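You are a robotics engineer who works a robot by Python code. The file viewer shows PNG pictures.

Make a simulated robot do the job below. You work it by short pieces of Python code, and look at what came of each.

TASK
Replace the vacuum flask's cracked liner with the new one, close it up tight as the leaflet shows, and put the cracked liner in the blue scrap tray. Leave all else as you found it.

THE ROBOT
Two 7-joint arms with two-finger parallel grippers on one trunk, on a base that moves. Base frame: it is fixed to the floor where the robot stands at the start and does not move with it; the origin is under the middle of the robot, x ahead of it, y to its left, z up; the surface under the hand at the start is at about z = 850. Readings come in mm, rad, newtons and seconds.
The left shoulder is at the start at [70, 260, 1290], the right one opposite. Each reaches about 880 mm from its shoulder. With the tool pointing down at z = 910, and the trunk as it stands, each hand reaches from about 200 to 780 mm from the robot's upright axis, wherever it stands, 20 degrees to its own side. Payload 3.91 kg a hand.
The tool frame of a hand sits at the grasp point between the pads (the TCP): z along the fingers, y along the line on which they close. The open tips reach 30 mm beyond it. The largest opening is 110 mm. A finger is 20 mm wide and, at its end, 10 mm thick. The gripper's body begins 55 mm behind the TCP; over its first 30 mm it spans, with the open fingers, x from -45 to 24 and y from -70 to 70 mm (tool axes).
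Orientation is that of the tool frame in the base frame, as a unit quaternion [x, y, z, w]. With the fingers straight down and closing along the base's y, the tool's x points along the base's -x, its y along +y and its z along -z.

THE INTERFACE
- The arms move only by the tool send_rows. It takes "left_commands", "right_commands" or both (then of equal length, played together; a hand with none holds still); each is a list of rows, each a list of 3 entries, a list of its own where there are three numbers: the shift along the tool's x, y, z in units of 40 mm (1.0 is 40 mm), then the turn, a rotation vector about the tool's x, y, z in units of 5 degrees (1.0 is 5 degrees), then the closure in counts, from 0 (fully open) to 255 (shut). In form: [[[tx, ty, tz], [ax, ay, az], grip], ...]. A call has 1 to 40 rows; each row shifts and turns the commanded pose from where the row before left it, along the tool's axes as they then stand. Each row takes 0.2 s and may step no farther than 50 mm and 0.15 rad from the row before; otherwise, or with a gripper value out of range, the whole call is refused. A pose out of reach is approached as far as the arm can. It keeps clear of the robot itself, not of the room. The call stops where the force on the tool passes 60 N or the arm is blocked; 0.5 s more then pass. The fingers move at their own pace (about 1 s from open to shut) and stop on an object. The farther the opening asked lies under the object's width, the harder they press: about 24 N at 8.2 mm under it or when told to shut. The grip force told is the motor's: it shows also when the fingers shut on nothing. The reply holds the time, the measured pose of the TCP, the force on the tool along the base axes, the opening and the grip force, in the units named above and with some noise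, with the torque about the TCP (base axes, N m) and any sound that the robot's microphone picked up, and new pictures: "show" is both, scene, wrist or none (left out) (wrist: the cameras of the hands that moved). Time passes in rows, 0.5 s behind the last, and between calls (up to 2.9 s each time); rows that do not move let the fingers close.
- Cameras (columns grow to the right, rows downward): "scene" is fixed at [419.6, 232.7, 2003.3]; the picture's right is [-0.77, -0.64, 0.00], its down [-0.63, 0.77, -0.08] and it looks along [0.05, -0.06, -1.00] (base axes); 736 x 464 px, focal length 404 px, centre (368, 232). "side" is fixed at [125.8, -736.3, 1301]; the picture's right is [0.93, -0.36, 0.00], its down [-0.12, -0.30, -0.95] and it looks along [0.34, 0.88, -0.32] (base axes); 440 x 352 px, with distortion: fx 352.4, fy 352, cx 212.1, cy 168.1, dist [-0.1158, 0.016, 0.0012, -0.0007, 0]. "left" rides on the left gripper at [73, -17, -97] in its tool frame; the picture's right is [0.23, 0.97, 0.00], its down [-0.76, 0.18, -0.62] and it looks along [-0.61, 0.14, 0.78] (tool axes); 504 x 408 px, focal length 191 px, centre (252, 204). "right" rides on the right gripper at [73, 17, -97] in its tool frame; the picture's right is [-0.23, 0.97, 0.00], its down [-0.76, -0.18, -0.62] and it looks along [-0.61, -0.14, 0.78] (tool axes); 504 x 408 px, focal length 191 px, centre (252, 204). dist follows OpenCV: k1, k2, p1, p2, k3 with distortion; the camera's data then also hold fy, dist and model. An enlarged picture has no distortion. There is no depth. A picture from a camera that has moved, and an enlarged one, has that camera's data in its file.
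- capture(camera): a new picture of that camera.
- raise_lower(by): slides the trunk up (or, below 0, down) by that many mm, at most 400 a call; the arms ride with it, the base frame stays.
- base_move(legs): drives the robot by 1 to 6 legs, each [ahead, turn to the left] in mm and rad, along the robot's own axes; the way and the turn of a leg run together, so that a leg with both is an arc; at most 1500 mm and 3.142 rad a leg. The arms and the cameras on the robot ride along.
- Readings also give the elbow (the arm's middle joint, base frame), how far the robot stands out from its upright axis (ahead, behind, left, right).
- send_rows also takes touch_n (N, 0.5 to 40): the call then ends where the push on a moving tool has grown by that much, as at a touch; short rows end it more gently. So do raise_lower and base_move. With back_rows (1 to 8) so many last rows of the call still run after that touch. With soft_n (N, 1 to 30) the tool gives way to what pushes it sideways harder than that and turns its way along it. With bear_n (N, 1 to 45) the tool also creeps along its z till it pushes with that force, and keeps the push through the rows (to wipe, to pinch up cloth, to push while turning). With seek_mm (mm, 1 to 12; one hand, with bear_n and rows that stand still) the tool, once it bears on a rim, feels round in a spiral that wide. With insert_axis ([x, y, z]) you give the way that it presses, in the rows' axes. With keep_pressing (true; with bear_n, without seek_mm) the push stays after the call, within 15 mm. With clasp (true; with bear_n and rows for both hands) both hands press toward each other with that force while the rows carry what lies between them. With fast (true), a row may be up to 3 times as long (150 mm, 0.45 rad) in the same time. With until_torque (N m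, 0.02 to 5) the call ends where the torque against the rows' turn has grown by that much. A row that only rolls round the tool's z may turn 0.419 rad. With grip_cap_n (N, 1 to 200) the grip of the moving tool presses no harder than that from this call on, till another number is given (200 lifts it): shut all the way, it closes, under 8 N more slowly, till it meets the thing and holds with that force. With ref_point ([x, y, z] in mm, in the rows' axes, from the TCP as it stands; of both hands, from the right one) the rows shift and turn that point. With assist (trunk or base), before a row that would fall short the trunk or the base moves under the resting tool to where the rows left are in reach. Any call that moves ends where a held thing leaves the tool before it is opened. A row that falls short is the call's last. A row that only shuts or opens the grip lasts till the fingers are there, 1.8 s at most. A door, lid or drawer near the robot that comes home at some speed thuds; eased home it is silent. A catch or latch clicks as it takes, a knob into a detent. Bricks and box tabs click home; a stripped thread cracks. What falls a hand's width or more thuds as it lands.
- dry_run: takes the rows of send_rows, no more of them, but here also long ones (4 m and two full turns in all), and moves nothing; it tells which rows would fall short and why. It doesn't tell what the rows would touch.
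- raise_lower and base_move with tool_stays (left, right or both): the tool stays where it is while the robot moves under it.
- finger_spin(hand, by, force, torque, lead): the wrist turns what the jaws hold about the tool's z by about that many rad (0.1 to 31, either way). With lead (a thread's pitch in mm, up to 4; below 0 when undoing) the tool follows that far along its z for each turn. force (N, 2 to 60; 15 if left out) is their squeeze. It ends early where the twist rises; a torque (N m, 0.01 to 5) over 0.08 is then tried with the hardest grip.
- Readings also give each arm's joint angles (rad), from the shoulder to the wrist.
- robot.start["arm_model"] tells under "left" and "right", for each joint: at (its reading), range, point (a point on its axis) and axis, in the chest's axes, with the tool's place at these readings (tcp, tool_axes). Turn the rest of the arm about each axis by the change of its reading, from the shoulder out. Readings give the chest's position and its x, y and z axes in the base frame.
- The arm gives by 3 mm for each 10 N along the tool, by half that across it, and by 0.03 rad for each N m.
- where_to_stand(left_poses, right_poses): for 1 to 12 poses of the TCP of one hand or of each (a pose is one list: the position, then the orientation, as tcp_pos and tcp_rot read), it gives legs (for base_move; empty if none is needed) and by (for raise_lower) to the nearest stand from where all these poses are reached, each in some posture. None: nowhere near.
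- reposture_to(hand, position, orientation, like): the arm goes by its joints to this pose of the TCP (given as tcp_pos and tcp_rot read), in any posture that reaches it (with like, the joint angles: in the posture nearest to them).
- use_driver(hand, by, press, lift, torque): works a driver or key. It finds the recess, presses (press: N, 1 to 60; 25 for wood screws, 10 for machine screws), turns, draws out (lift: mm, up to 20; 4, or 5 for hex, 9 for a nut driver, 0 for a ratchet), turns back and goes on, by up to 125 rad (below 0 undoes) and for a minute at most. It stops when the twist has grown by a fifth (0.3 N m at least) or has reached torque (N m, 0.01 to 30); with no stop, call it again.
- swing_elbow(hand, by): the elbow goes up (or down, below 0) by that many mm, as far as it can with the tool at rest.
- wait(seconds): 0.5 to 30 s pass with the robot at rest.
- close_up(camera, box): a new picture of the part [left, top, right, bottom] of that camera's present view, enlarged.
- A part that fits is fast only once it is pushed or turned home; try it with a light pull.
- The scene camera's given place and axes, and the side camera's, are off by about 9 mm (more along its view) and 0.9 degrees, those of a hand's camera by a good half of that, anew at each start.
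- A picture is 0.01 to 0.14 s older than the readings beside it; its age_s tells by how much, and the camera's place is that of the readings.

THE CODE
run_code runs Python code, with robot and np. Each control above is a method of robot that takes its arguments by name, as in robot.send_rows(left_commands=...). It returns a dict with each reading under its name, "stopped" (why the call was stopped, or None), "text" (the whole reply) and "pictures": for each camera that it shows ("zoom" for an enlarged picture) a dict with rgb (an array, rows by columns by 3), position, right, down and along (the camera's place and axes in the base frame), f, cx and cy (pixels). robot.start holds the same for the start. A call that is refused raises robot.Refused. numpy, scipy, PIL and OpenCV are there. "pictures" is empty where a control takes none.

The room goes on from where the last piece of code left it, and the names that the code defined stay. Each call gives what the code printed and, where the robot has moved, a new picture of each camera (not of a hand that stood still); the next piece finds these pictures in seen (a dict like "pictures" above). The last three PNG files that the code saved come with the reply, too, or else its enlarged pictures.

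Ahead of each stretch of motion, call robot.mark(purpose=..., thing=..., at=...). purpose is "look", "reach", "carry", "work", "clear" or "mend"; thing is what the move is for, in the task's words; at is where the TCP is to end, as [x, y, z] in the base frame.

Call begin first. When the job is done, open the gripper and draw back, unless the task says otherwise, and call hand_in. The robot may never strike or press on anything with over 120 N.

Request:
begin()

```text
The code runs in /workdir/runs/start0.
time: 0.0
left_tcp_pos: [500.1, 388.2, 1266.9]
left_tcp_rot: [0.0, 1.0, -0.001, 0.0]
left_force: [0.0, -0.1, -0.1]
left_moment: [0.02, 0.01, -0.04]
left_grip_width: 110.1
left_grip_force: 0.1
left_joint angles: [-0.532, 2.546, 0.572, 1.714, -1.199, 0.75, 2.405]
left_elbow: [257.9, 459.1, 1553.2]
right_tcp_pos: [456.4, -20.8, 1328.6]
right_tcp_rot: [-0.001, 1.0, 0.001, -0.001]
right_force: [0.2, 0.7, -0.9]
right_moment: [0.04, 0.0, 0.02]
right_grip_width: 110.2
right_grip_force: 0.1
right_joint angles: [2.4, 0.019, -1.778, 1.503, -1.459, 0.84, 3.011]
right_elbow: [329.2, -237.4, 1561.7]
trunk travel left (down, up): [-800.0, 140.0]
robot x, y, heading: [0.6, 2.1, 0.003]
stands out: [554.0, 284.0, 542.0, 323.0]
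chest position: [0.3, -0.3, 1290.5]
chest axes: [[1.0, 0.0, -0.0002], [0.0, 1.0, -0.0002], [0.0002, 0.0002, 1.0]]
at 0 s; pictures: scene, right, left, side
```

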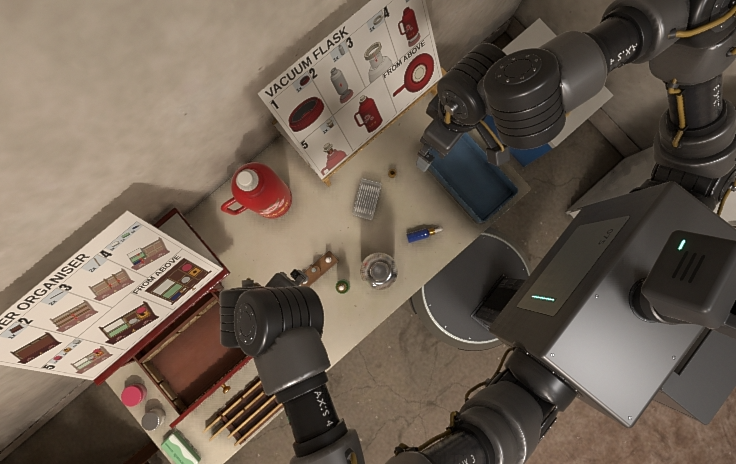

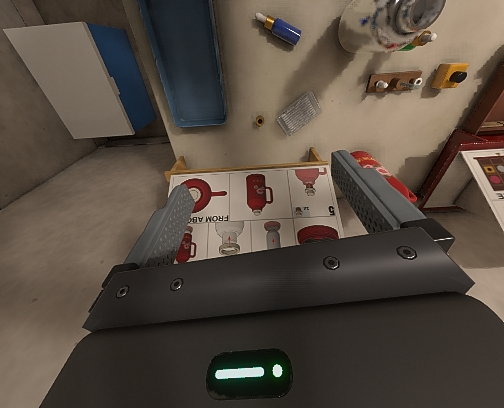

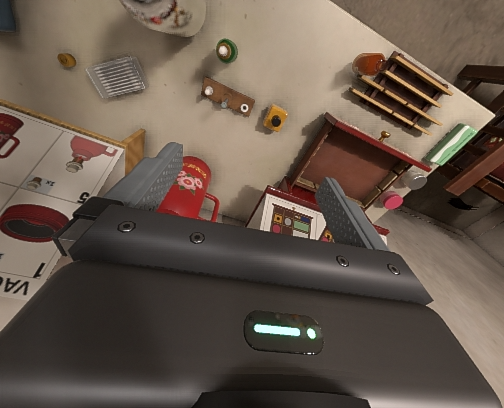

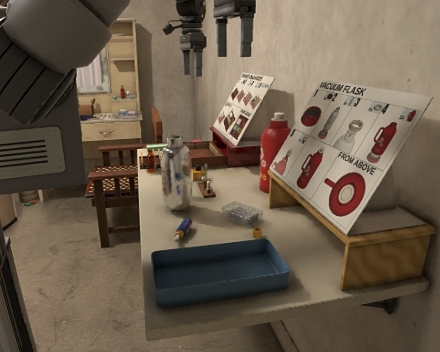

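```python
from PIL import Image
import os
print(os.getcwd())
def cu(cam, box, name=None):
    r = robot.close_up(camera=cam, box=box)
    p = r['pictures']['zoom']
    if name: Image.fromarray(p['rgb']).save(name)
    return p
p=cu('scene',[255,0,455,180],'a.png'); print(p['rgb'].shape)
p=cu('side',[265,70,435,240],'b.png')
p=cu('scene',[210,140,330,240],'c.png')
print(robot.start.keys())
print(robot.start['arm_model'])
```

```text
/workdir/runs/start0
(464, 736, 3)
dict_keys(['stopped', 'text', 'time', 'left_tcp_pos', 'left_tcp_rot', 'left_force', 'left_moment', 'left_grip_width', 'left_grip_force', 'left_joint angles', 'left_elbow', 'right_tcp_pos', 'right_tcp_rot', 'right_force', 'right_moment', 'right_grip_width', 'right_grip_force', 'right_joint angles', 'right_elbow', 'trunk travel left (down, up)', 'robot x, y, heading', 'stands out', 'chest position', 'chest axes', 'pictures', 'arm_model'])
{'left': {'at': [-0.53233, 2.54591, 0.57247, 1.71391, -1.19869, 0.75102, 2.40576], 'range': [[-1.15192, 2.96706], [-0.40143, 2.56563], [-2.56563, 2.56563], [0.03491, 2.51327], [-1.46608, 1.46608], [-2.00713, 2.00713], [-3.00197, 3.00197]], 'point': [[69.8, 187.6, 0.1], [69.8, 259.9, 0.1], [117.5, 323.6, 81.1], [256.0, 458.3, 264.9], [460.7, 352.0, 224.7], [499.9, 387.5, 168.0], [500.0, 387.5, 113.0]], 'axis': [[0.0, -1.0, -0.0002], [0.8617, 0.0001, -0.5075], [-0.42, -0.561, -0.7133], [0.2273, 0.6959, -0.6812], [-0.541, -0.4914, -0.6825], [-0.6716, 0.7409, -0.001], [-0.0008, 0.0007, 1.0]], 'slides': [False, False, False, False, False, False, False], 'tcp': [500.1, 387.4, -22.0], 'tool_axes': [[-1.0, -0.0005, -0.0008], [-0.0005, 1.0, -0.0007], [0.0008, -0.0007, -1.0]]}, 'right': {'at': [2.3993, 0.01972, -1.77797, 1.5022, -1.45997, 0.83968, 3.00999], 'range': [[-1.15192, 2.96706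], [-0.40143, 2.56563], [-2.56563, 2.56563], [0.03491, 2.51327], [-1.46608, 1.46608], [-2.00713, 2.00713], [-3.00197, 3.00197]], 'point': [[69.8, -188.0, 0.1], [69.8, -260.4, 0.0], [146.5, -262.6, 83.7], [330.6, -237.5, 275.0], [400.0, -14.0, 280.9], [457.2, -21.5, 229.1], [457.1, -21.4, 174.1]], 'axis': [[0.0, -1.0, -0.0002], [0.737, 0.0001, -0.6758], [0.6757, -0.0198, 0.7369], [-0.7185, 0.2056, 0.6644], [0.6628, -0.0868, 0.7437], [0.1298, 0.9915, 0.0001], [-0.0011, 0.0002, -1.0]], 'slides': [False, False, False, False, False, False, False], 'tcp': [457.0, -21.4, 39.1], 'tool_axes': [[-1.0, -0.0015, 0.0011], [-0.0015, 1.0, 0.0002], [-0.0011, 0.0002, -1.0]]}}
at 0 s; pictures: a.png, b.png, c.png
```

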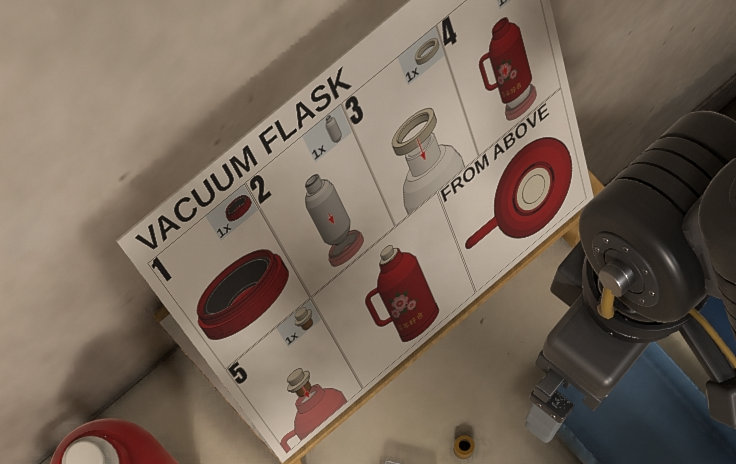

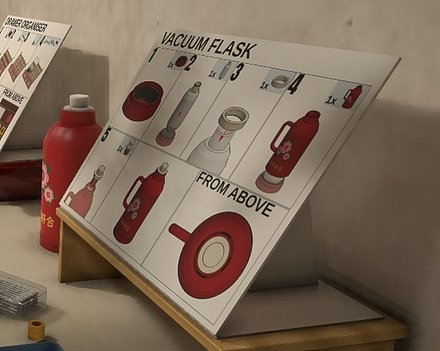

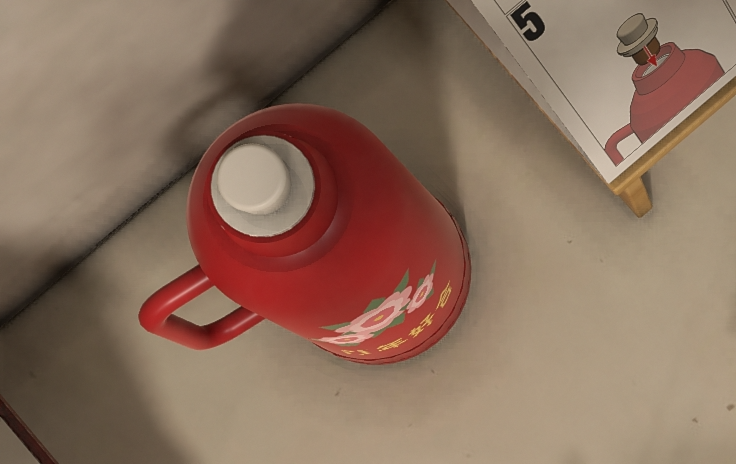

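```python
p=cu('scene',[285,50,365,110],'a.png')
p=cu('scene',[350,0,440,70],'b.png')
p=cu('scene',[300,90,400,180],'c.png')
```

```text
at 0 s; pictures: a.png, b.png, c.png
```

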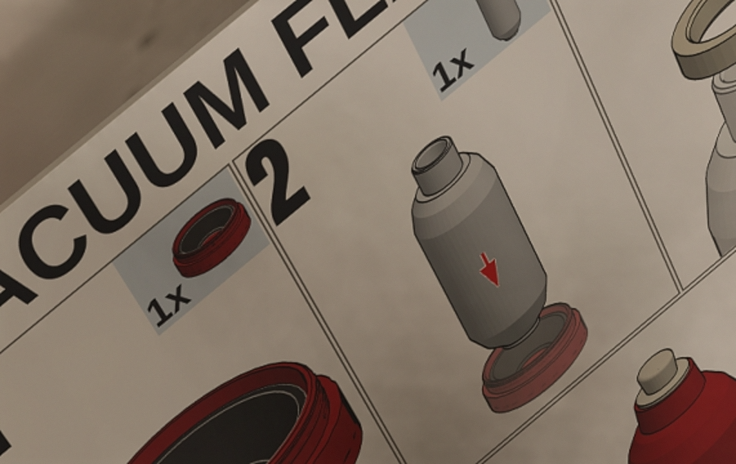

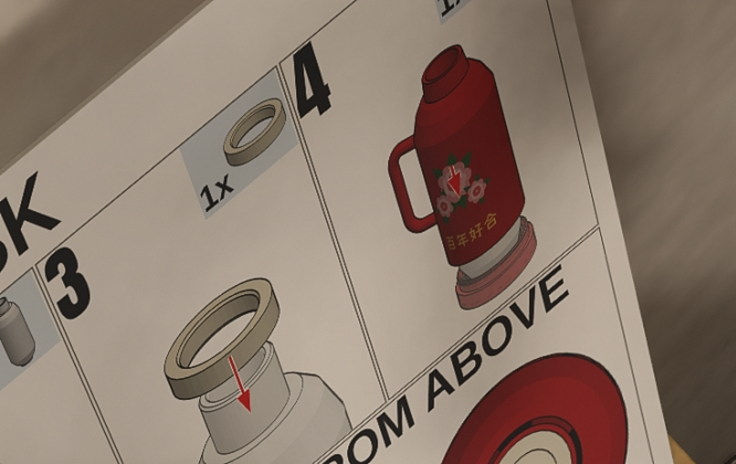

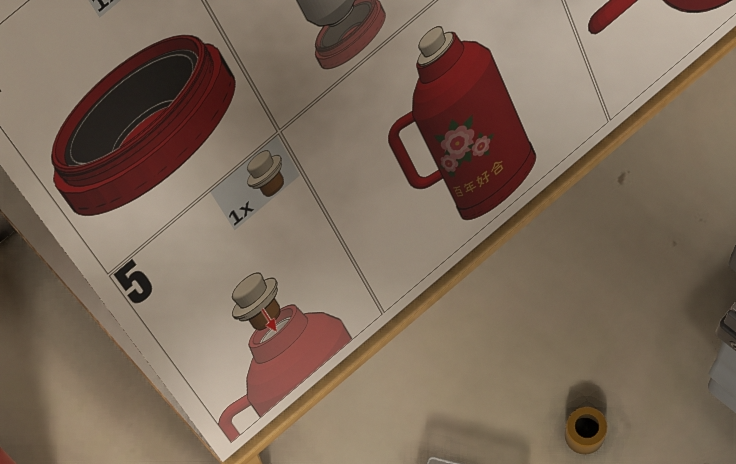

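```python
p=cu('side',[130,120,230,220],'a.png')
p=cu('side',[230,105,330,205],'b.png')
p=cu('scene',[320,210,440,310],'c.png')
```

```text
at 0 s; pictures: a.png, b.png, c.png
```

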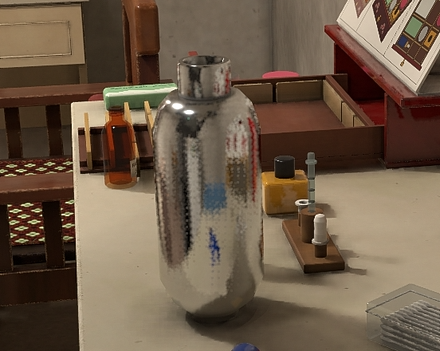

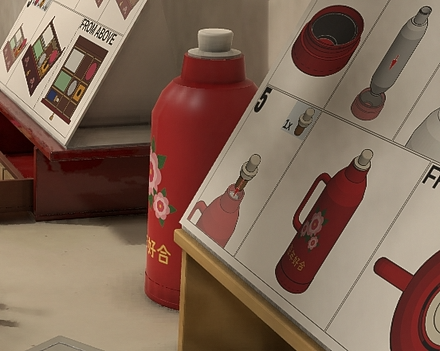

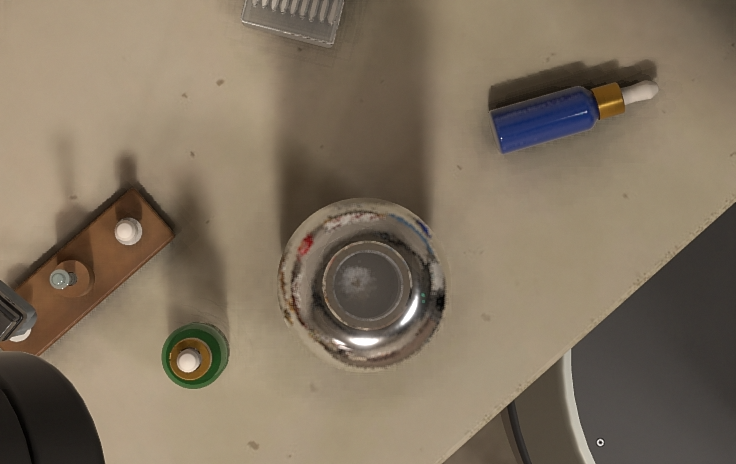

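```python
for k,v in robot.start['pictures'].items():
    print(k,{a:(b if a!='rgb' else b.shape) for a,b in v.items()})
print({a:(b if a!='rgb' else b.shape) for a,b in p.items()})
import cv2
from scipy.spatial.transform import Rotation as R
def ray(p,u,v):
    if p.get('dist') is not None and np.any(np.array(p['dist'])!=0):
        K=np.array([[p['f'],0,p['cx']],[0,p.get('fy',p['f']),p['cy']],[0,0,1]])
        x,y=cv2.undistortPoints(np.array([[[u,v]]],float),K,np.array(p['dist'],float))[0,0]
    else:
        x=(u-p['cx'])/p['f']; y=(v-p['cy'])/p.get('fy',p['f'])
    d=x*np.array(p['right'])+y*np.array(p['down'])+np.array(p['along'])
    return np.array(p['position'],float), d/np.linalg.norm(d)
def onz(p,u,v,z):
    o,d=ray(p,u,v); return o+d*(z-o[2])/d[2]
def proj(p,X):
    X=np.atleast_2d(np.array(X,float))-np.array(p['position'])
    x=X@np.array(p['right']);y=X@np.array(p['down']);z=X@np.array(p['along'])
    x=x/z;y=y/z
    if p.get('dist') is not None and np.any(np.array(p['dist'])!=0):
        k1,k2,p1,p2,k3=p['dist'];r2=x*x+y*y;f=1+k1*r2+k2*r2**2+k3*r2**3
        x,y=x*f+2*p1*x*y+p2*(r2+2*x*x), y*f+p1*(r2+2*y*y)+2*p2*x*y
    return np.c_[x*p['f']+p['cx'],y*p.get('fy',p['f'])+p['cy']]
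def tri(*obs):
    A=np.zeros((3,3));b=np.zeros(3)
    rs=[ray(*o) for o in obs]
    for o,d in rs:
        M=np.eye(3)-np.outer(d,d);A+=M;b+=M@o
    X=np.linalg.solve(A,b)
    return X,[float(np.linalg.norm(np.cross(X-o,d))) for o,d in rs]
S=robot.start['pictures']
z1=cu('scene',[210,140,330,240]); z2=cu('side',[230,105,330,205]); z3=cu('scene',[320,210,440,310]); z4=cu('side',[130,120,230,220])
print('stopper top',tri((z1,250,177),(z2,215,32)))
print('liner top',tri((z3,367,285),(z4,204,60)))
p=cu('right',[330,0,470,110],'a.png')
p=cu('left',[130,120,250,230],'b.png')
p=cu('scene',[400,110,560,250],'c.png')
```

```text
scene {'position': array([ 419.6,  232.7, 2003.3]), 'right': array([-0.7721, -0.6355,  0.    ]), 'down': array([-0.6337,  0.7699, -0.0755]), 'along': array([ 0.048 , -0.0583, -0.9971]), 'f': 404.5, 'cx': 368.0, 'cy': 232.0, 'age_s': 0.089, 'rgb': (464, 736, 3)}
right {'position': array([ 385. ,   -4.3, 1425.6]), 'right': array([ 2.257e-01,  9.742e-01, -5.000e-04]), 'down': array([ 0.7628, -0.1764,  0.6222]), 'along': array([ 0.6061, -0.1409, -0.7828]), 'f': 190.7, 'cx': 252.0, 'cy': 204.0, 'age_s': 0.033, 'rgb': (408, 504, 3)}
left {'position': array([ 426.9,  369.6, 1366. ]), 'right': array([-0.229 ,  0.9734, -0.0019]), 'down': array([0.7606, 0.1802, 0.6237]), 'along': array([ 0.6074,  0.1414, -0.7817]), 'f': 190.7, 'cx': 252.0, 'cy': 204.0, 'age_s': 0.046, 'rgb': (408, 504, 3)}
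side {'position': array([ 125.8, -736.3, 1301. ]), 'right': array([ 0.9319, -0.3626,  0.    ]), 'down': array([-0.1162, -0.2986, -0.9473]), 'along': array([ 0.3435,  0.8828, -0.3204]), 'f': 352.4, 'cx': 212.1, 'cy': 168.1, 'fy': 352.0, 'dist': array([-0.1158,  0.016 ,  0.0012, -0.0007,  0.    ]), 'model': 'radial', 'age_s': 0.105, 'rgb': (352, 440, 3)}
{'position': array([ 419.6,  232.7, 2003.3]), 'right': array([-0.7721, -0.6355,  0.    ]), 'down': array([-0.6337,  0.7699, -0.0755]), 'along': array([ 0.048 , -0.0583, -0.9971]), 'f': 1876.7, 'cx': 312.3, 'cy': 102.1, 'age_s': 0.089, 'rgb': (464, 736, 3)}
stopper top (array([ 755.11859771,  263.41875951, 1100.89121308]), [0.9799011453275063, 0.9799011453276337])
liner top (array([ 386.36474829,  230.79075994, 1060.01967996]), [0.8504801821028072, 0.8504801821028584])
at 0 s; pictures: a.png, b.png, c.png
```

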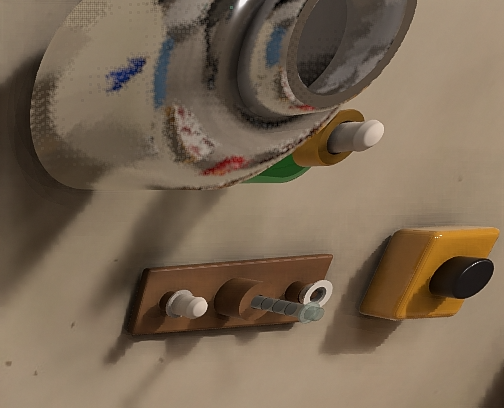

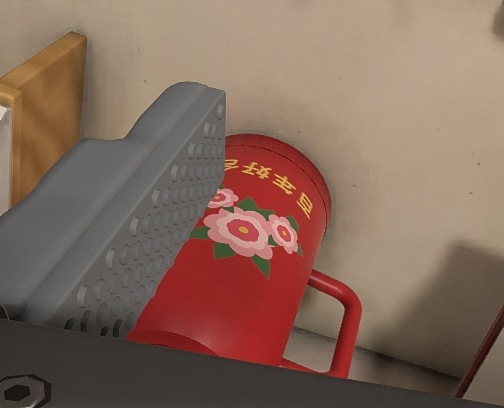

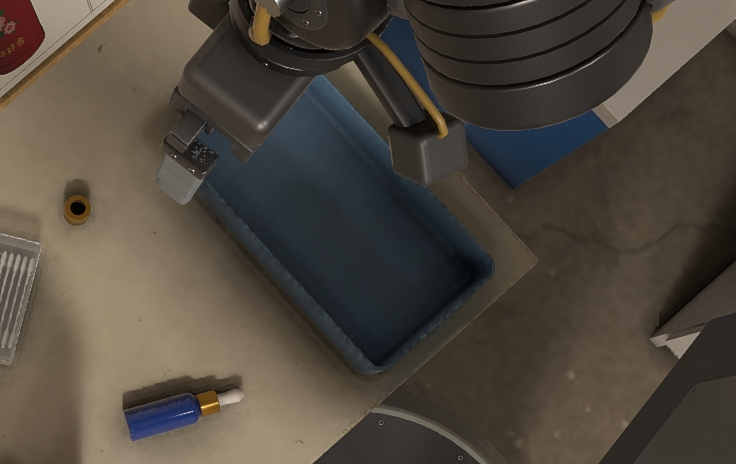

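```python
from PIL import ImageDraw
def ortho(p,x0,x1,y0,y1,z,s=1.0,grid=50,name=None):
    # up = +x, left = +y
    xs=np.arange(x1,x0,-1/s); ys=np.arange(y1,y0,-1/s)
    X,Y=np.meshgrid(xs,ys,indexing='ij')
    uv=proj(p,np.c_[X.ravel(),Y.ravel(),np.full(X.size,z)]).reshape(X.shape+(2,)).astype(np.float32)
    im=cv2.remap(p['rgb'],uv[...,0],uv[...,1],cv2.INTER_CUBIC)
    im=Image.fromarray(im); d=ImageDraw.Draw(im,'RGBA')
    if grid:
        for x in range(int(np.ceil(x0/grid))*grid,int(x1),grid):
            d.line([(0,(x1-x)*s),(im.width,(x1-x)*s)],fill=(0,255,0,60)); d.text((2,(x1-x)*s),str(x),fill=(255,255,0,255))
        for y in range(int(np.ceil(y0/grid))*grid,int(y1),grid):
            d.line([((y1-y)*s,0),((y1-y)*s,im.height)],fill=(0,255,0,60)); d.text(((y1-y)*s,2),str(y),fill=(255,255,0,255))
    if name: im.save(name)
    return im
zz=cu('scene',[170,60,550,360])
ortho(zz,250,950,-300,700,850,1.0,50,'a.png')
ortho(S['left'],250,950,-300,700,850,1.0,50,'b.png')
ortho(S['right'],250,950,-300,700,850,1.0,50,'c.png')
```

```text
at 0 s; pictures: a.png, b.png, c.png
```

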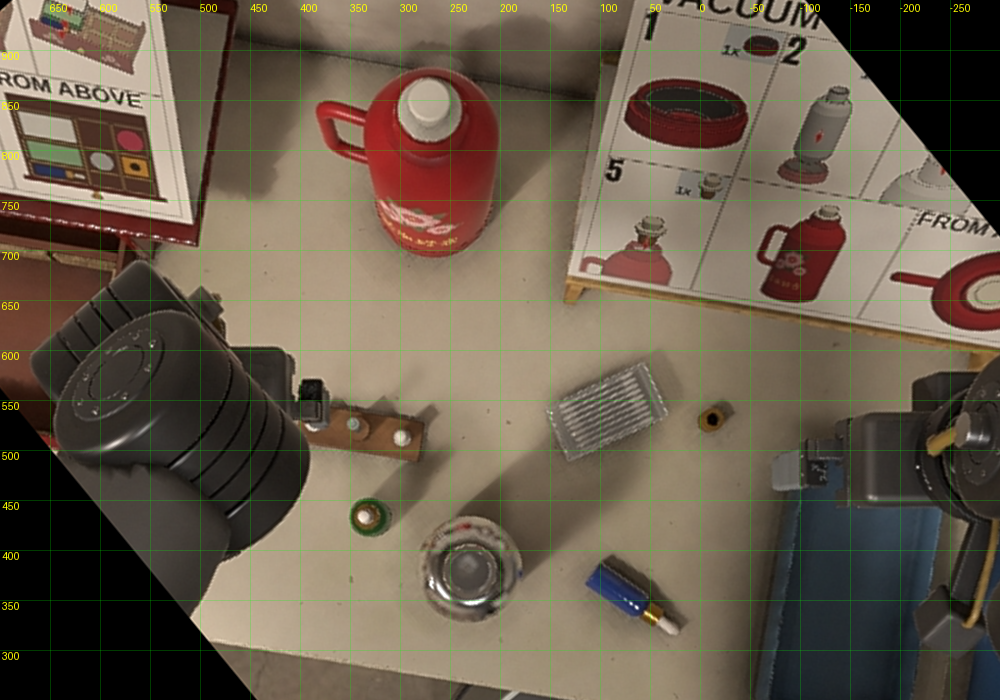

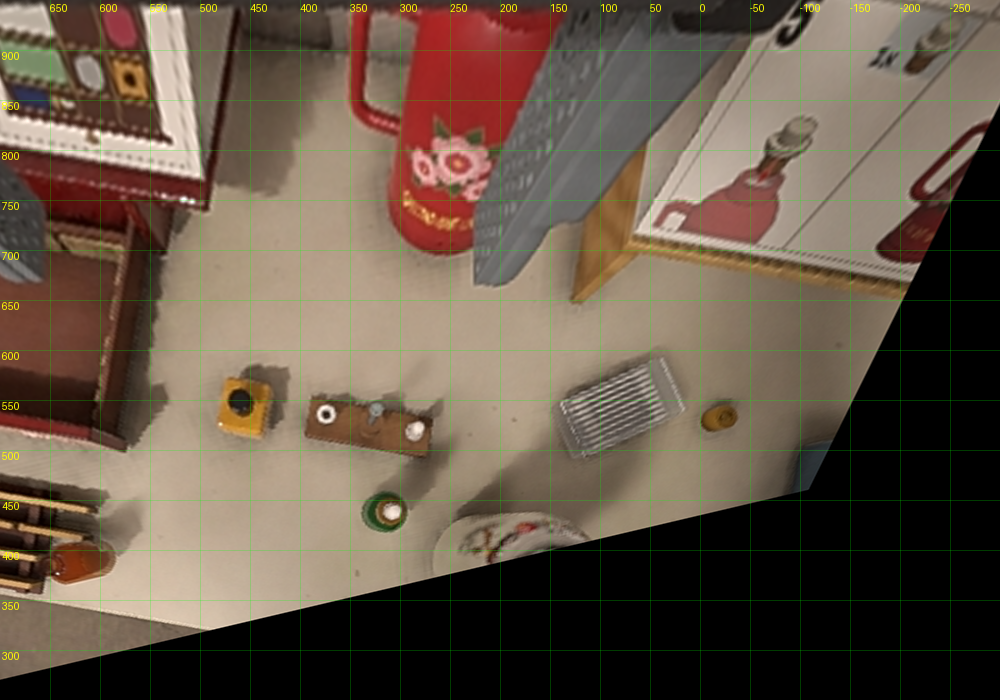

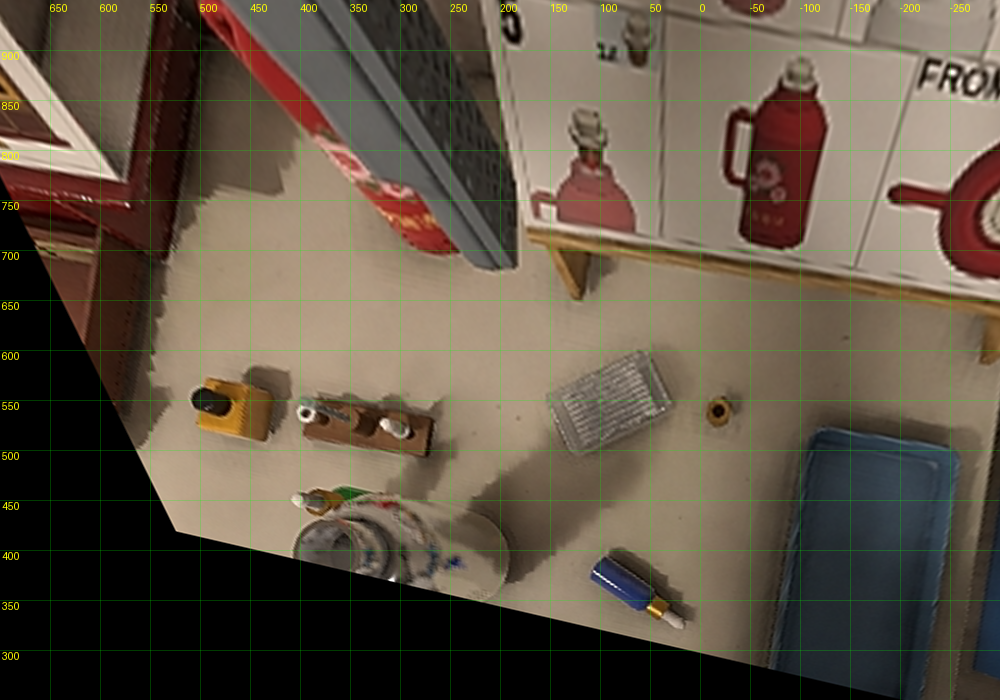

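```python
def overlay(p,circles,name=None,scale=1,pts=()):
    im=Image.fromarray(p['rgb'])
    if scale!=1: im=im.resize((int(im.width*scale),int(im.height*scale)),Image.BICUBIC)
    d=ImageDraw.Draw(im,'RGBA')
    t=np.linspace(0,2*np.pi,73)
    for (x,y,z,r) in circles:
        uv=(proj(p,np.c_[x+r*np.cos(t),y+r*np.sin(t),np.full_like(t,z)])+0.5)*scale-0.5
        d.line([tuple(a) for a in uv],fill=(0,255,255,170),width=1)
    for X in pts:
        u,v=(proj(p,X)[0]+0.5)*scale-0.5; d.ellipse([u-3,v-3,u+3,v+3],outline=(0,255,0,255))
    if name: im.save(name)
    return im
fx,fy=755,264
prof=[(850,53),(868,53),(1020,52),(1050,42),(1063,29),(1082,26),(1085,24),(1101,14)]
C=[(fx,fy,z,r) for z,r in prof]
overlay(z1,C,'a.png',1.5); overlay(z2,C,'b.png',2.2)
lx,ly=386,231
prof=[(850,24),(875,43),(1010,43),(1035,23),(1060,21)]
overlay(z4,[(lx,ly,z,r) for z,r in prof],'c.png',2.2)
```

```text
at 0 s; pictures: a.png, b.png, c.png
```

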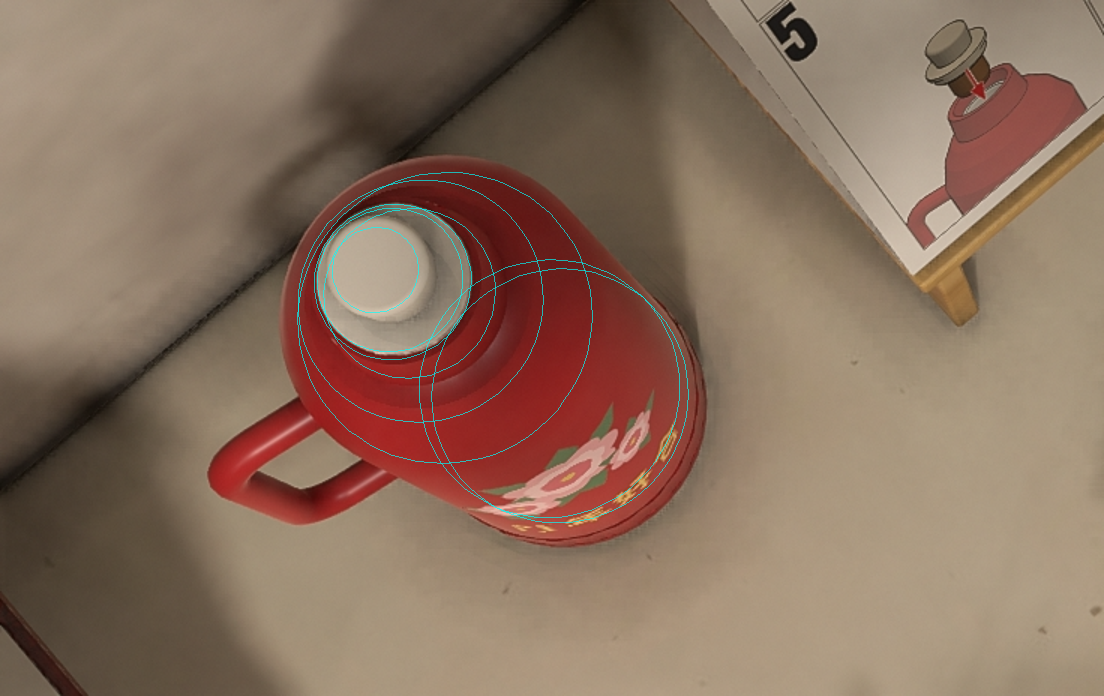

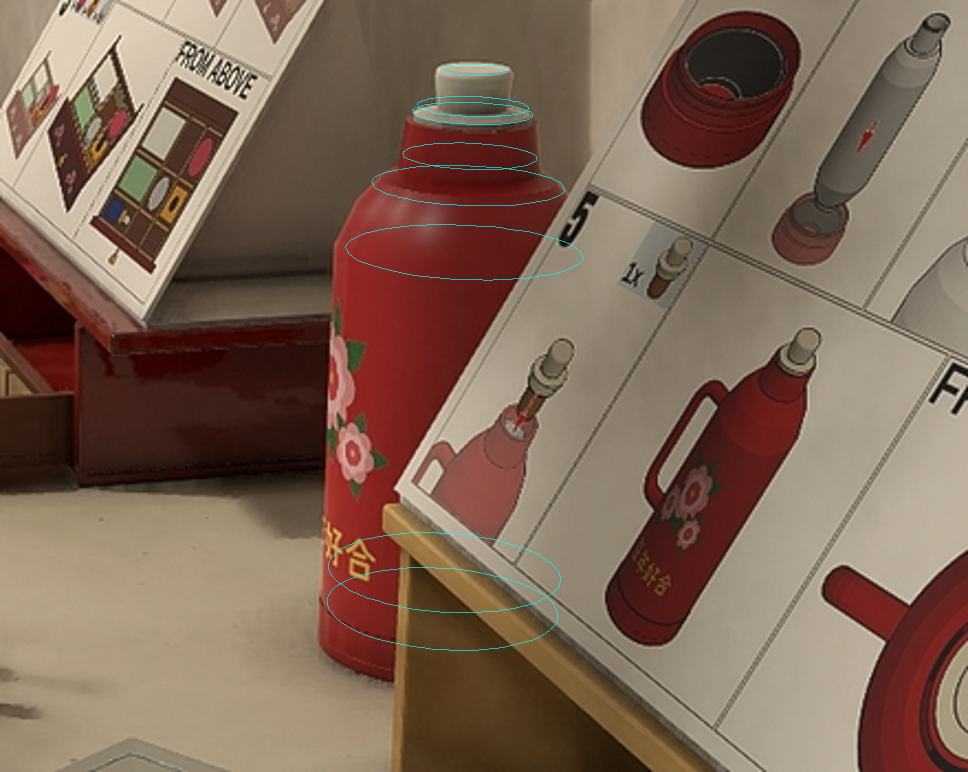

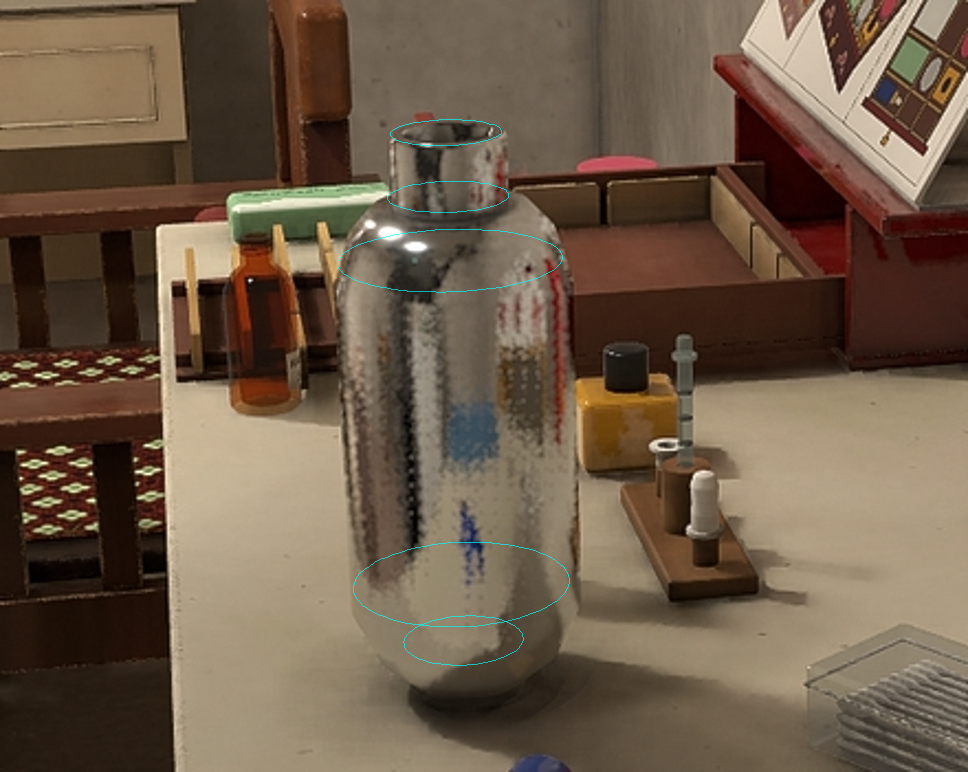

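```python
p=cu('scene',[275,88,339,138],'a.png')
p=cu('side',[290,95,345,139],'b.png')
p=cu('side',[245,155,300,199],'c.png')
```

```text
at 0 s; pictures: a.png, b.png, c.png
```

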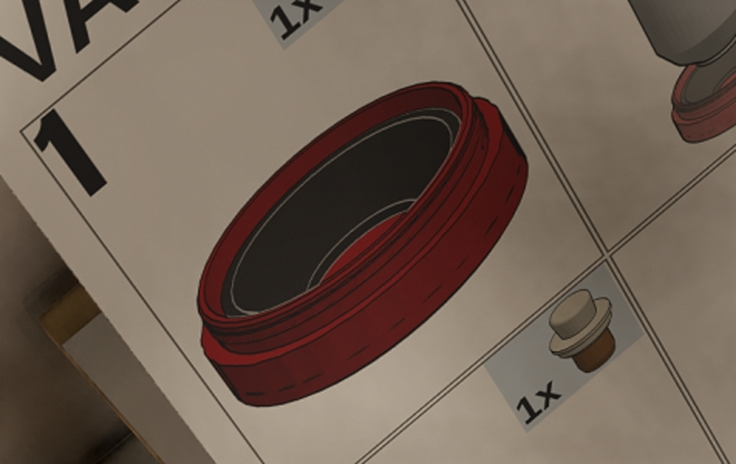

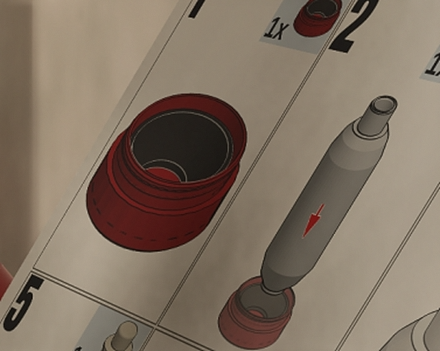

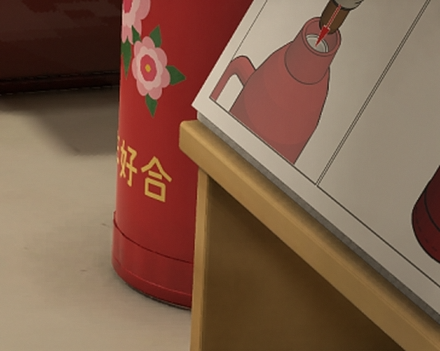

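```python
p=cu('right',[255,165,345,250],'a.png')
p=cu('right',[170,165,270,260],'b.png')
p=cu('left',[0,170,100,270],'c.png')
```

```text
at 0 s; pictures: a.png, b.png, c.png
```

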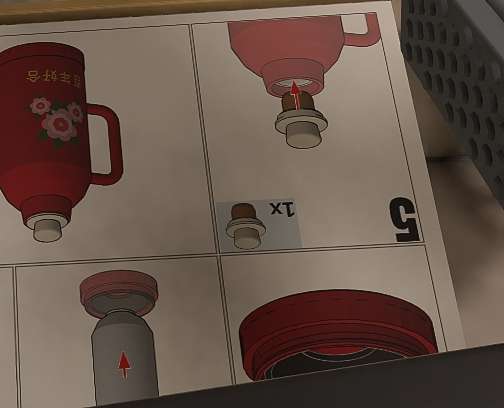

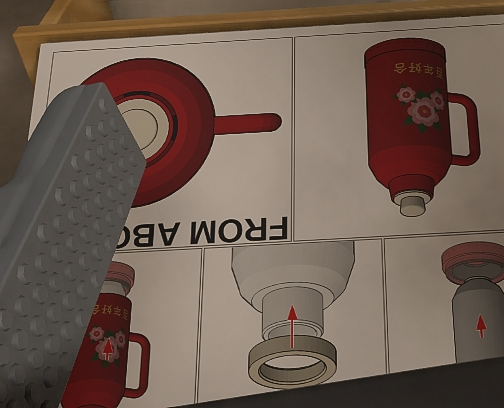

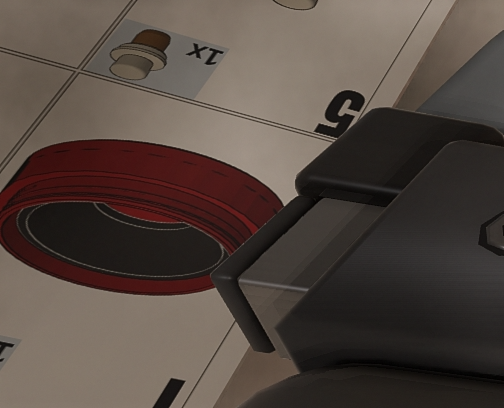

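```python
A1=cu('scene',[280,140,460,300],'a.png')
A2=cu('side',[165,150,285,246],'b.png')
A3=cu('right',[245,5,475,175],'c.png')
```

```text
at 0 s; pictures: a.png, b.png, c.png
```

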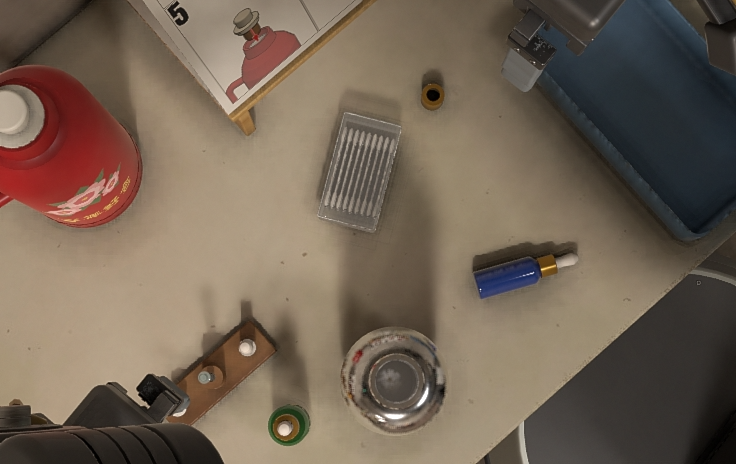

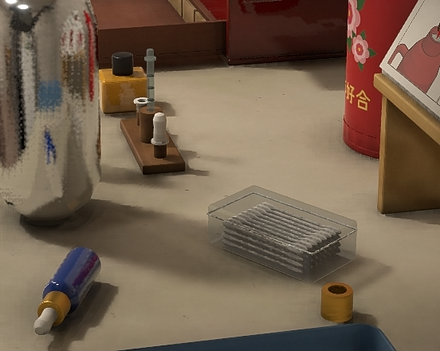

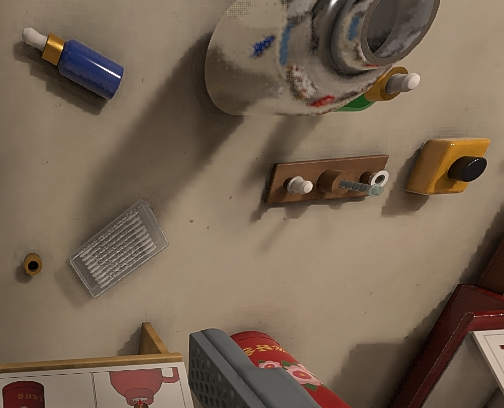

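```python
A4=cu('left',[50,20,300,190],'a.png')
A5=cu('side',[165,0,275,88],'b.png')
A6=cu('side',[135,205,375,345],'c.png')
```

```text
at 0 s; pictures: a.png, b.png, c.png
```

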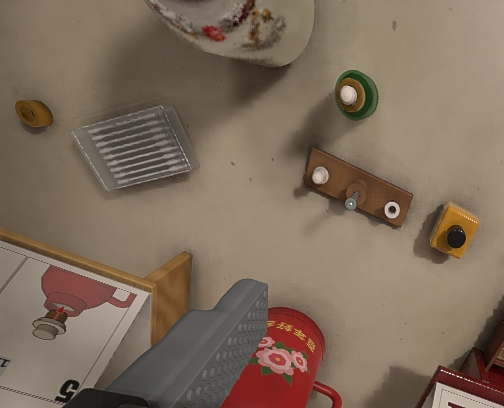

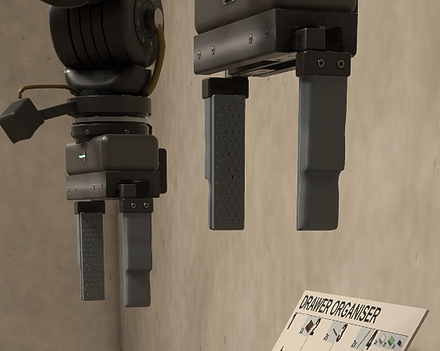

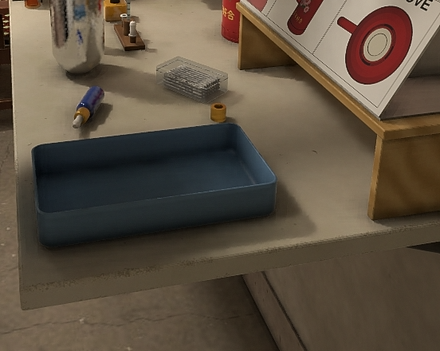

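```python
def pose(r,h): return np.array(r[h+'_tcp_pos'],float), R.from_quat(r[h+'_tcp_rot'])
st=robot.start
out=[]
for h,box,nm in (('left',[150,125,350,205],'a.png'),('right',[160,135,360,215],'b.png')):
    P,Q=pose(st,h)
    z=cu(h,box)
    pts=[P+Q.apply([x,y,30]) for x in(-10,10) for y in (-65,-55,55,65)]
    overlay(z,[],nm,2,pts)
    globals()['F'+h]=z
    print(h,proj(z,pts))
pts=[]
for h in('left','right'):
    P,Q=pose(st,h); pts+=[P+Q.apply([x,y,30]) for x in(-10,10) for y in (-65,-55,55,65)]
overlay(A5,[],'c.png',2,pts)
```

```text
left [[ 44.44824346 217.55819141]
 [ 78.52239989 224.26896819]
 [413.63037159 290.26722116]
 [440.89559966 295.63700515]
 [ 41.57620028 154.67592041]
 [ 78.76856733 162.66535044]
 [441.02808758 240.48365888]
 [470.22461302 246.75547258]]
right [[ 49.4058184  269.29355906]
 [ 77.19968547 263.88088284]
 [419.75725119 197.17000792]
 [454.68783848 190.3675015 ]
 [ 19.69767022 219.29574977]
 [ 49.50070302 212.94583195]
 [420.48286446 133.90333137]
 [458.69664786 125.76139542]]
at 0 s; pictures: a.png, b.png, c.png
```

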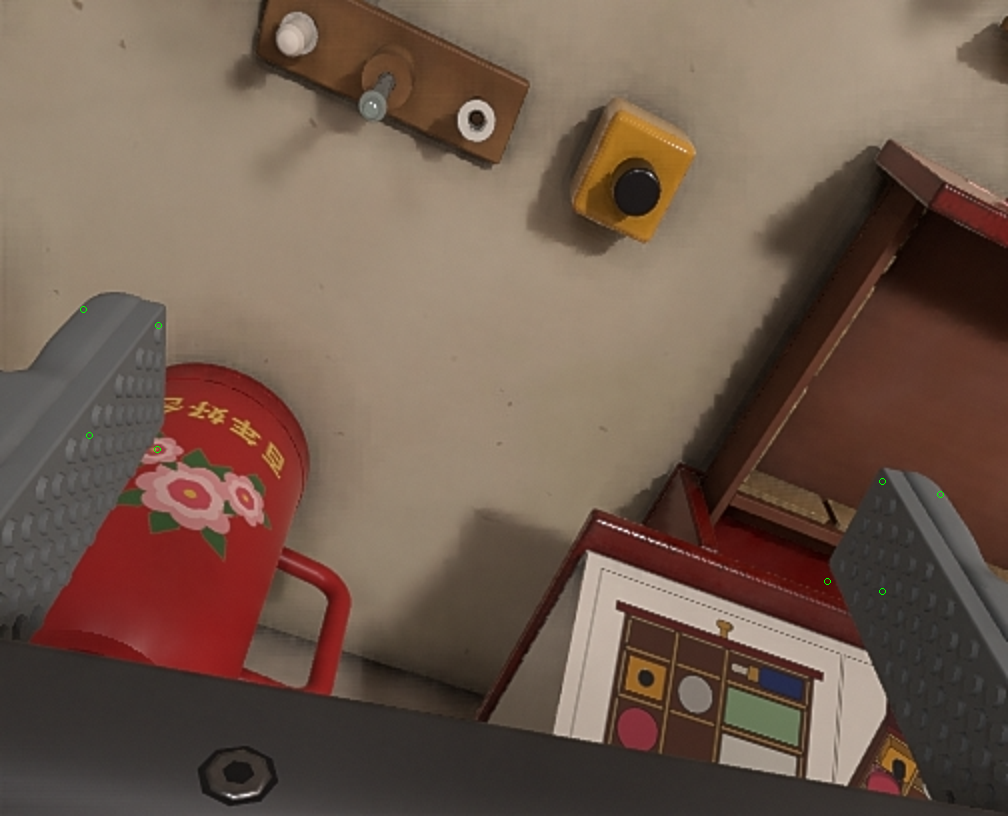

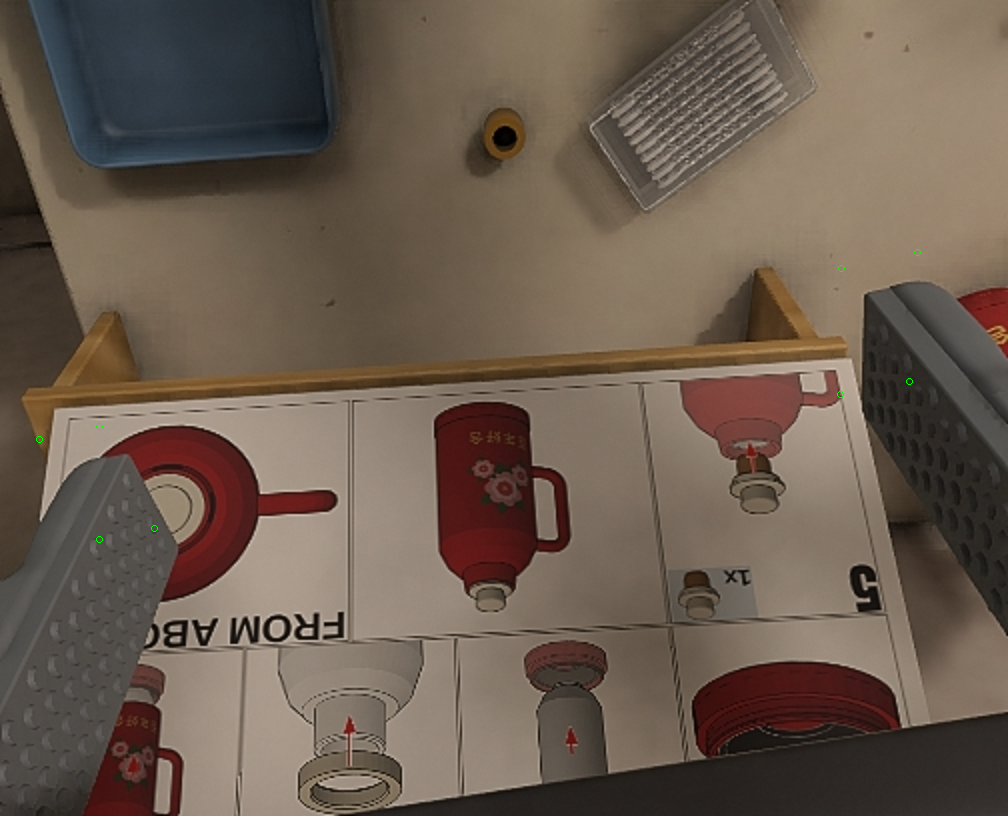

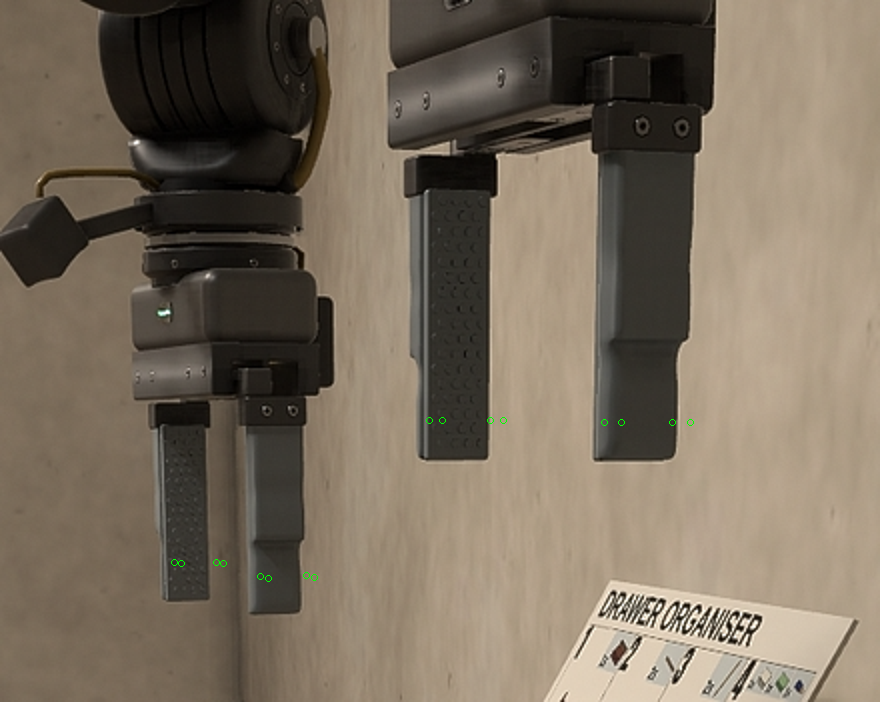

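```python
from scipy.optimize import least_squares
cams=['scene','side','left','right']
def corr(p,c):
    q=dict(p); M=np.c_[p['right'],p['down'],p['along']]
    q['position']=np.array(p['position'])+M@c[3:]
    M2=M@R.from_rotvec(c[:3]).as_matrix()
    q['right'],q['down'],q['along']=M2.T
    return q
obs={ # free points
'cap':[('scene',A1,432,95),('side',A2,337,288),('right',A3,32,266)],
'drop':[('scene',A1,246,348),('side',A2,159,114),('right',A3,308,187),('left',A4,320,176)],
'pip':[('scene',A1,204,378),('side',A2,150,50),('right',A3,375,191),('left',A4,351,205)],
'sp1':[('scene',A1,290,255),('right',A3,192,221),('left',A4,233,163)],
'sp2':[('scene',A1,280,263),('right',A3,208,226),('left',A4,249,179)],
'blue':[('scene',A1,575,260),('side',A2,41,327),('right',A3,27,33)],
'green':[('scene',A1,285,428),('right',A3,414,80),('left',A4,347,95)],
'ycap':[('side',A2,122,55),('right',A3,476,168),('left',A4,456,238)],
'wring':[('side',A2,141,100),('right',A3,379,179),('left',A4,392,209)],
'stop':[('scene',z1,250,177),('side',z2,215,32)],
'liner':[('scene',z3,367,285),('side',z4,204,60),('right',A3,402,20)][:2],
'leg':[('scene',A1,254,131),('side',A2,384,213),('right',A3,141,323),('left',A4,183,251)],
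'corner':[('scene',A1,227,114),('right',A3,181,361),('left',A4,151,292)],
}
PL,QL=pose(st,'left');PR,QR=pose(st,'right')
fixed=[('left',Fleft,165/2,305/2,PL+QL.apply([10,-55,30])),('left',Fleft,164/2,432/2,PL+QL.apply([-10,-55,30])),
('left',Fleft,884/2,467/2,PL+QL.apply([10,55,30])),('left',Fleft,831/2,567/2,PL+QL.apply([-10,55,30])),
('right',Fright,130/2,456/2,PR+QR.apply([10,-55,30])),('right',Fright,178/2,545/2,PR+QR.apply([-10,-55,30])),
('right',Fright,865/2,293/2,PR+QR.apply([10,55,30])),('right',Fright,863/2,415/2,PR+QR.apply([-10,55,30])),
('side',A5,594/2,460/2,PR+QR.apply([10,-55,30])),('side',A5,677/2,460/2,PR+QR.apply([-10,-64,30])),
('side',A5,424/2,460/2,PR+QR.apply([10,55,30])),('side',A5,489/2,460/2,PR+QR.apply([-10,55,30])),
('side',A5,249/2,613/2,PL+QL.apply([10,-55,30])),('side',A5,300/2,613/2,PL+QL.apply([-10,-64,30])),
('side',A5,165/2,600/2,PL+QL.apply([10,55,30])),('side',A5,206/2,600/2,PL+QL.apply([-10,55,30]))]
def BA(obs,fixed,verbose=True):
    names=list(obs)
    X0=np.array([tri(*[(o[1],o[2],o[3]) for o in obs[n]])[0] for n in names])
    def res(x,show=False):
        c={k:x[6*i:6*i+6] for i,k in enumerate(cams)}
        X=x[24:].reshape(-1,3); r=[]
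        for k in cams:
            s=1 if k in('scene','side') else .6
            r+=list(c[k][:3]/(np.radians(.6)*s))+list(c[k][3:]/(np.array([5,5,8])*s))
        for n,Xi in zip(names,X):
            for k,p,u,v in obs[n]:
                e=(proj(corr(p,c[k]),Xi)[0]-[u,v]); r+=list(e/1.3)
                if show: print(n,k,e.round(1))
        for k,p,u,v,Xi in fixed:
            e=(proj(corr(p,c[k]),Xi)[0]-[u,v]); r+=list(e/1.5)
            if show: print('fix',k,e.round(1))
        return np.array(r)
    s=least_squares(res,np.r_[np.zeros(24),X0.ravel()],loss='soft_l1',x_scale='jac')
    if verbose: res(s.x,True)
    return {k:s.x[6*i:6*i+6] for i,k in enumerate(cams)},dict(zip(names,s.x[24:].reshape(-1,3)))
CAL,PTS=BA(obs,fixed)
for k in cams: print(k,np.degrees(CAL[k][:3]).round(2),CAL[k][3:].round(1))
for n in PTS: print(n,PTS[n].round(1))
```

```text
cap scene [ 0.4 -0.2]
cap side [0.2 0. ]
cap right [ 0.7 -0.1]
drop scene [-0.9  0.3]
drop side [-0.4  0.3]
drop right [ 0.  -0.7]
drop left [-2.6  0.6]
pip scene [-0.5 -0.5]
pip side [0.2 1.2]
pip right [ 3.1 -0.4]
pip left [-1.4 -0.2]
sp1 scene [12.2  0.1]
sp1 right [0.3 0.5]
sp1 left [0.6 0.8]
sp2 scene [ 1.5 -0.2]
sp2 right [0.4 1.3]
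sp2 left [ 0.9 -0.1]
blue scene [-1.4 -0.7]
blue side [0.1 0. ]
blue right [-0.3 -1.3]
green scene [-1.2  1.1]
green right [-0.1  1.1]
green left [-0.4 -1.6]
ycap side [-0.4 -0.9]
ycap right [-1.2  0.4]
ycap left [ 1.3 -0.2]
wring side [ 0.9 -0.1]
wring right [ 0.1 -0.4]
wring left [ 0.2 -0.3]
stop scene [0.1 0.2]
stop side [ 0.5 -0.1]
liner scene [0.1 0.2]
liner side [ 0.4 -0. ]
leg scene [ 0.2 -2.3]
leg side [-1.2  0.3]
leg right [0.5 0.4]
leg left [0.3 0.2]
corner scene [-0.2  0.5]
corner right [-0.4  0.1]
corner left [-0.2  0.2]
fix left [0.4 0.7]
fix left [-0.1 -0.6]
fix left [0.4 0.2]
fix left [-0.7  0.2]
fix right [-1.  -0.7]
fix right [1.9 4. ]
fix right [-0.3 -0.7]
fix right [-0.5 -0.3]
fix side [-1.1  0.4]
fix side [-0.9  0.2]
fix side [ 2.5 -0.5]
fix side [ 0.4 -0.8]
fix side [-1.6  0.1]
fix side [-0.6 -0.1]
fix side [0.3 0.3]
fix side [ 1.  -0.4]
scene [0.62 0.1  0.43] [-1.4  3.4 -1.6]
side [0.61 0.4  0.58] [-4.4 -1.6 -2.2]
left [ 0.14  0.2  -0.28] [-1.2  2.9 -0.7]
right [-0.06  0.08  0.75] [-4.4 -3.7 -1.3]
cap [533.  -16.9 866.6]
drop [515.1 290.3 897.7]
pip [523.3 331.7 945.5]
sp1 [534.2 186.  846.9]
sp2 [545.  205.  849.1]
blue [323.7  22.3 860.1]
green [437.6 319.8 970.7]
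ycap [537.2 452.9 905.7]
wring [530.  374.4 882.1]
stop [ 756.4  255.7 1114.5]
liner [ 390.4  226.5 1074.7]
leg [651.9 117.9 847.1]
corner [655.3 135.6 966. ]
at 0 s; pictures: none, as the robot has not moved
```

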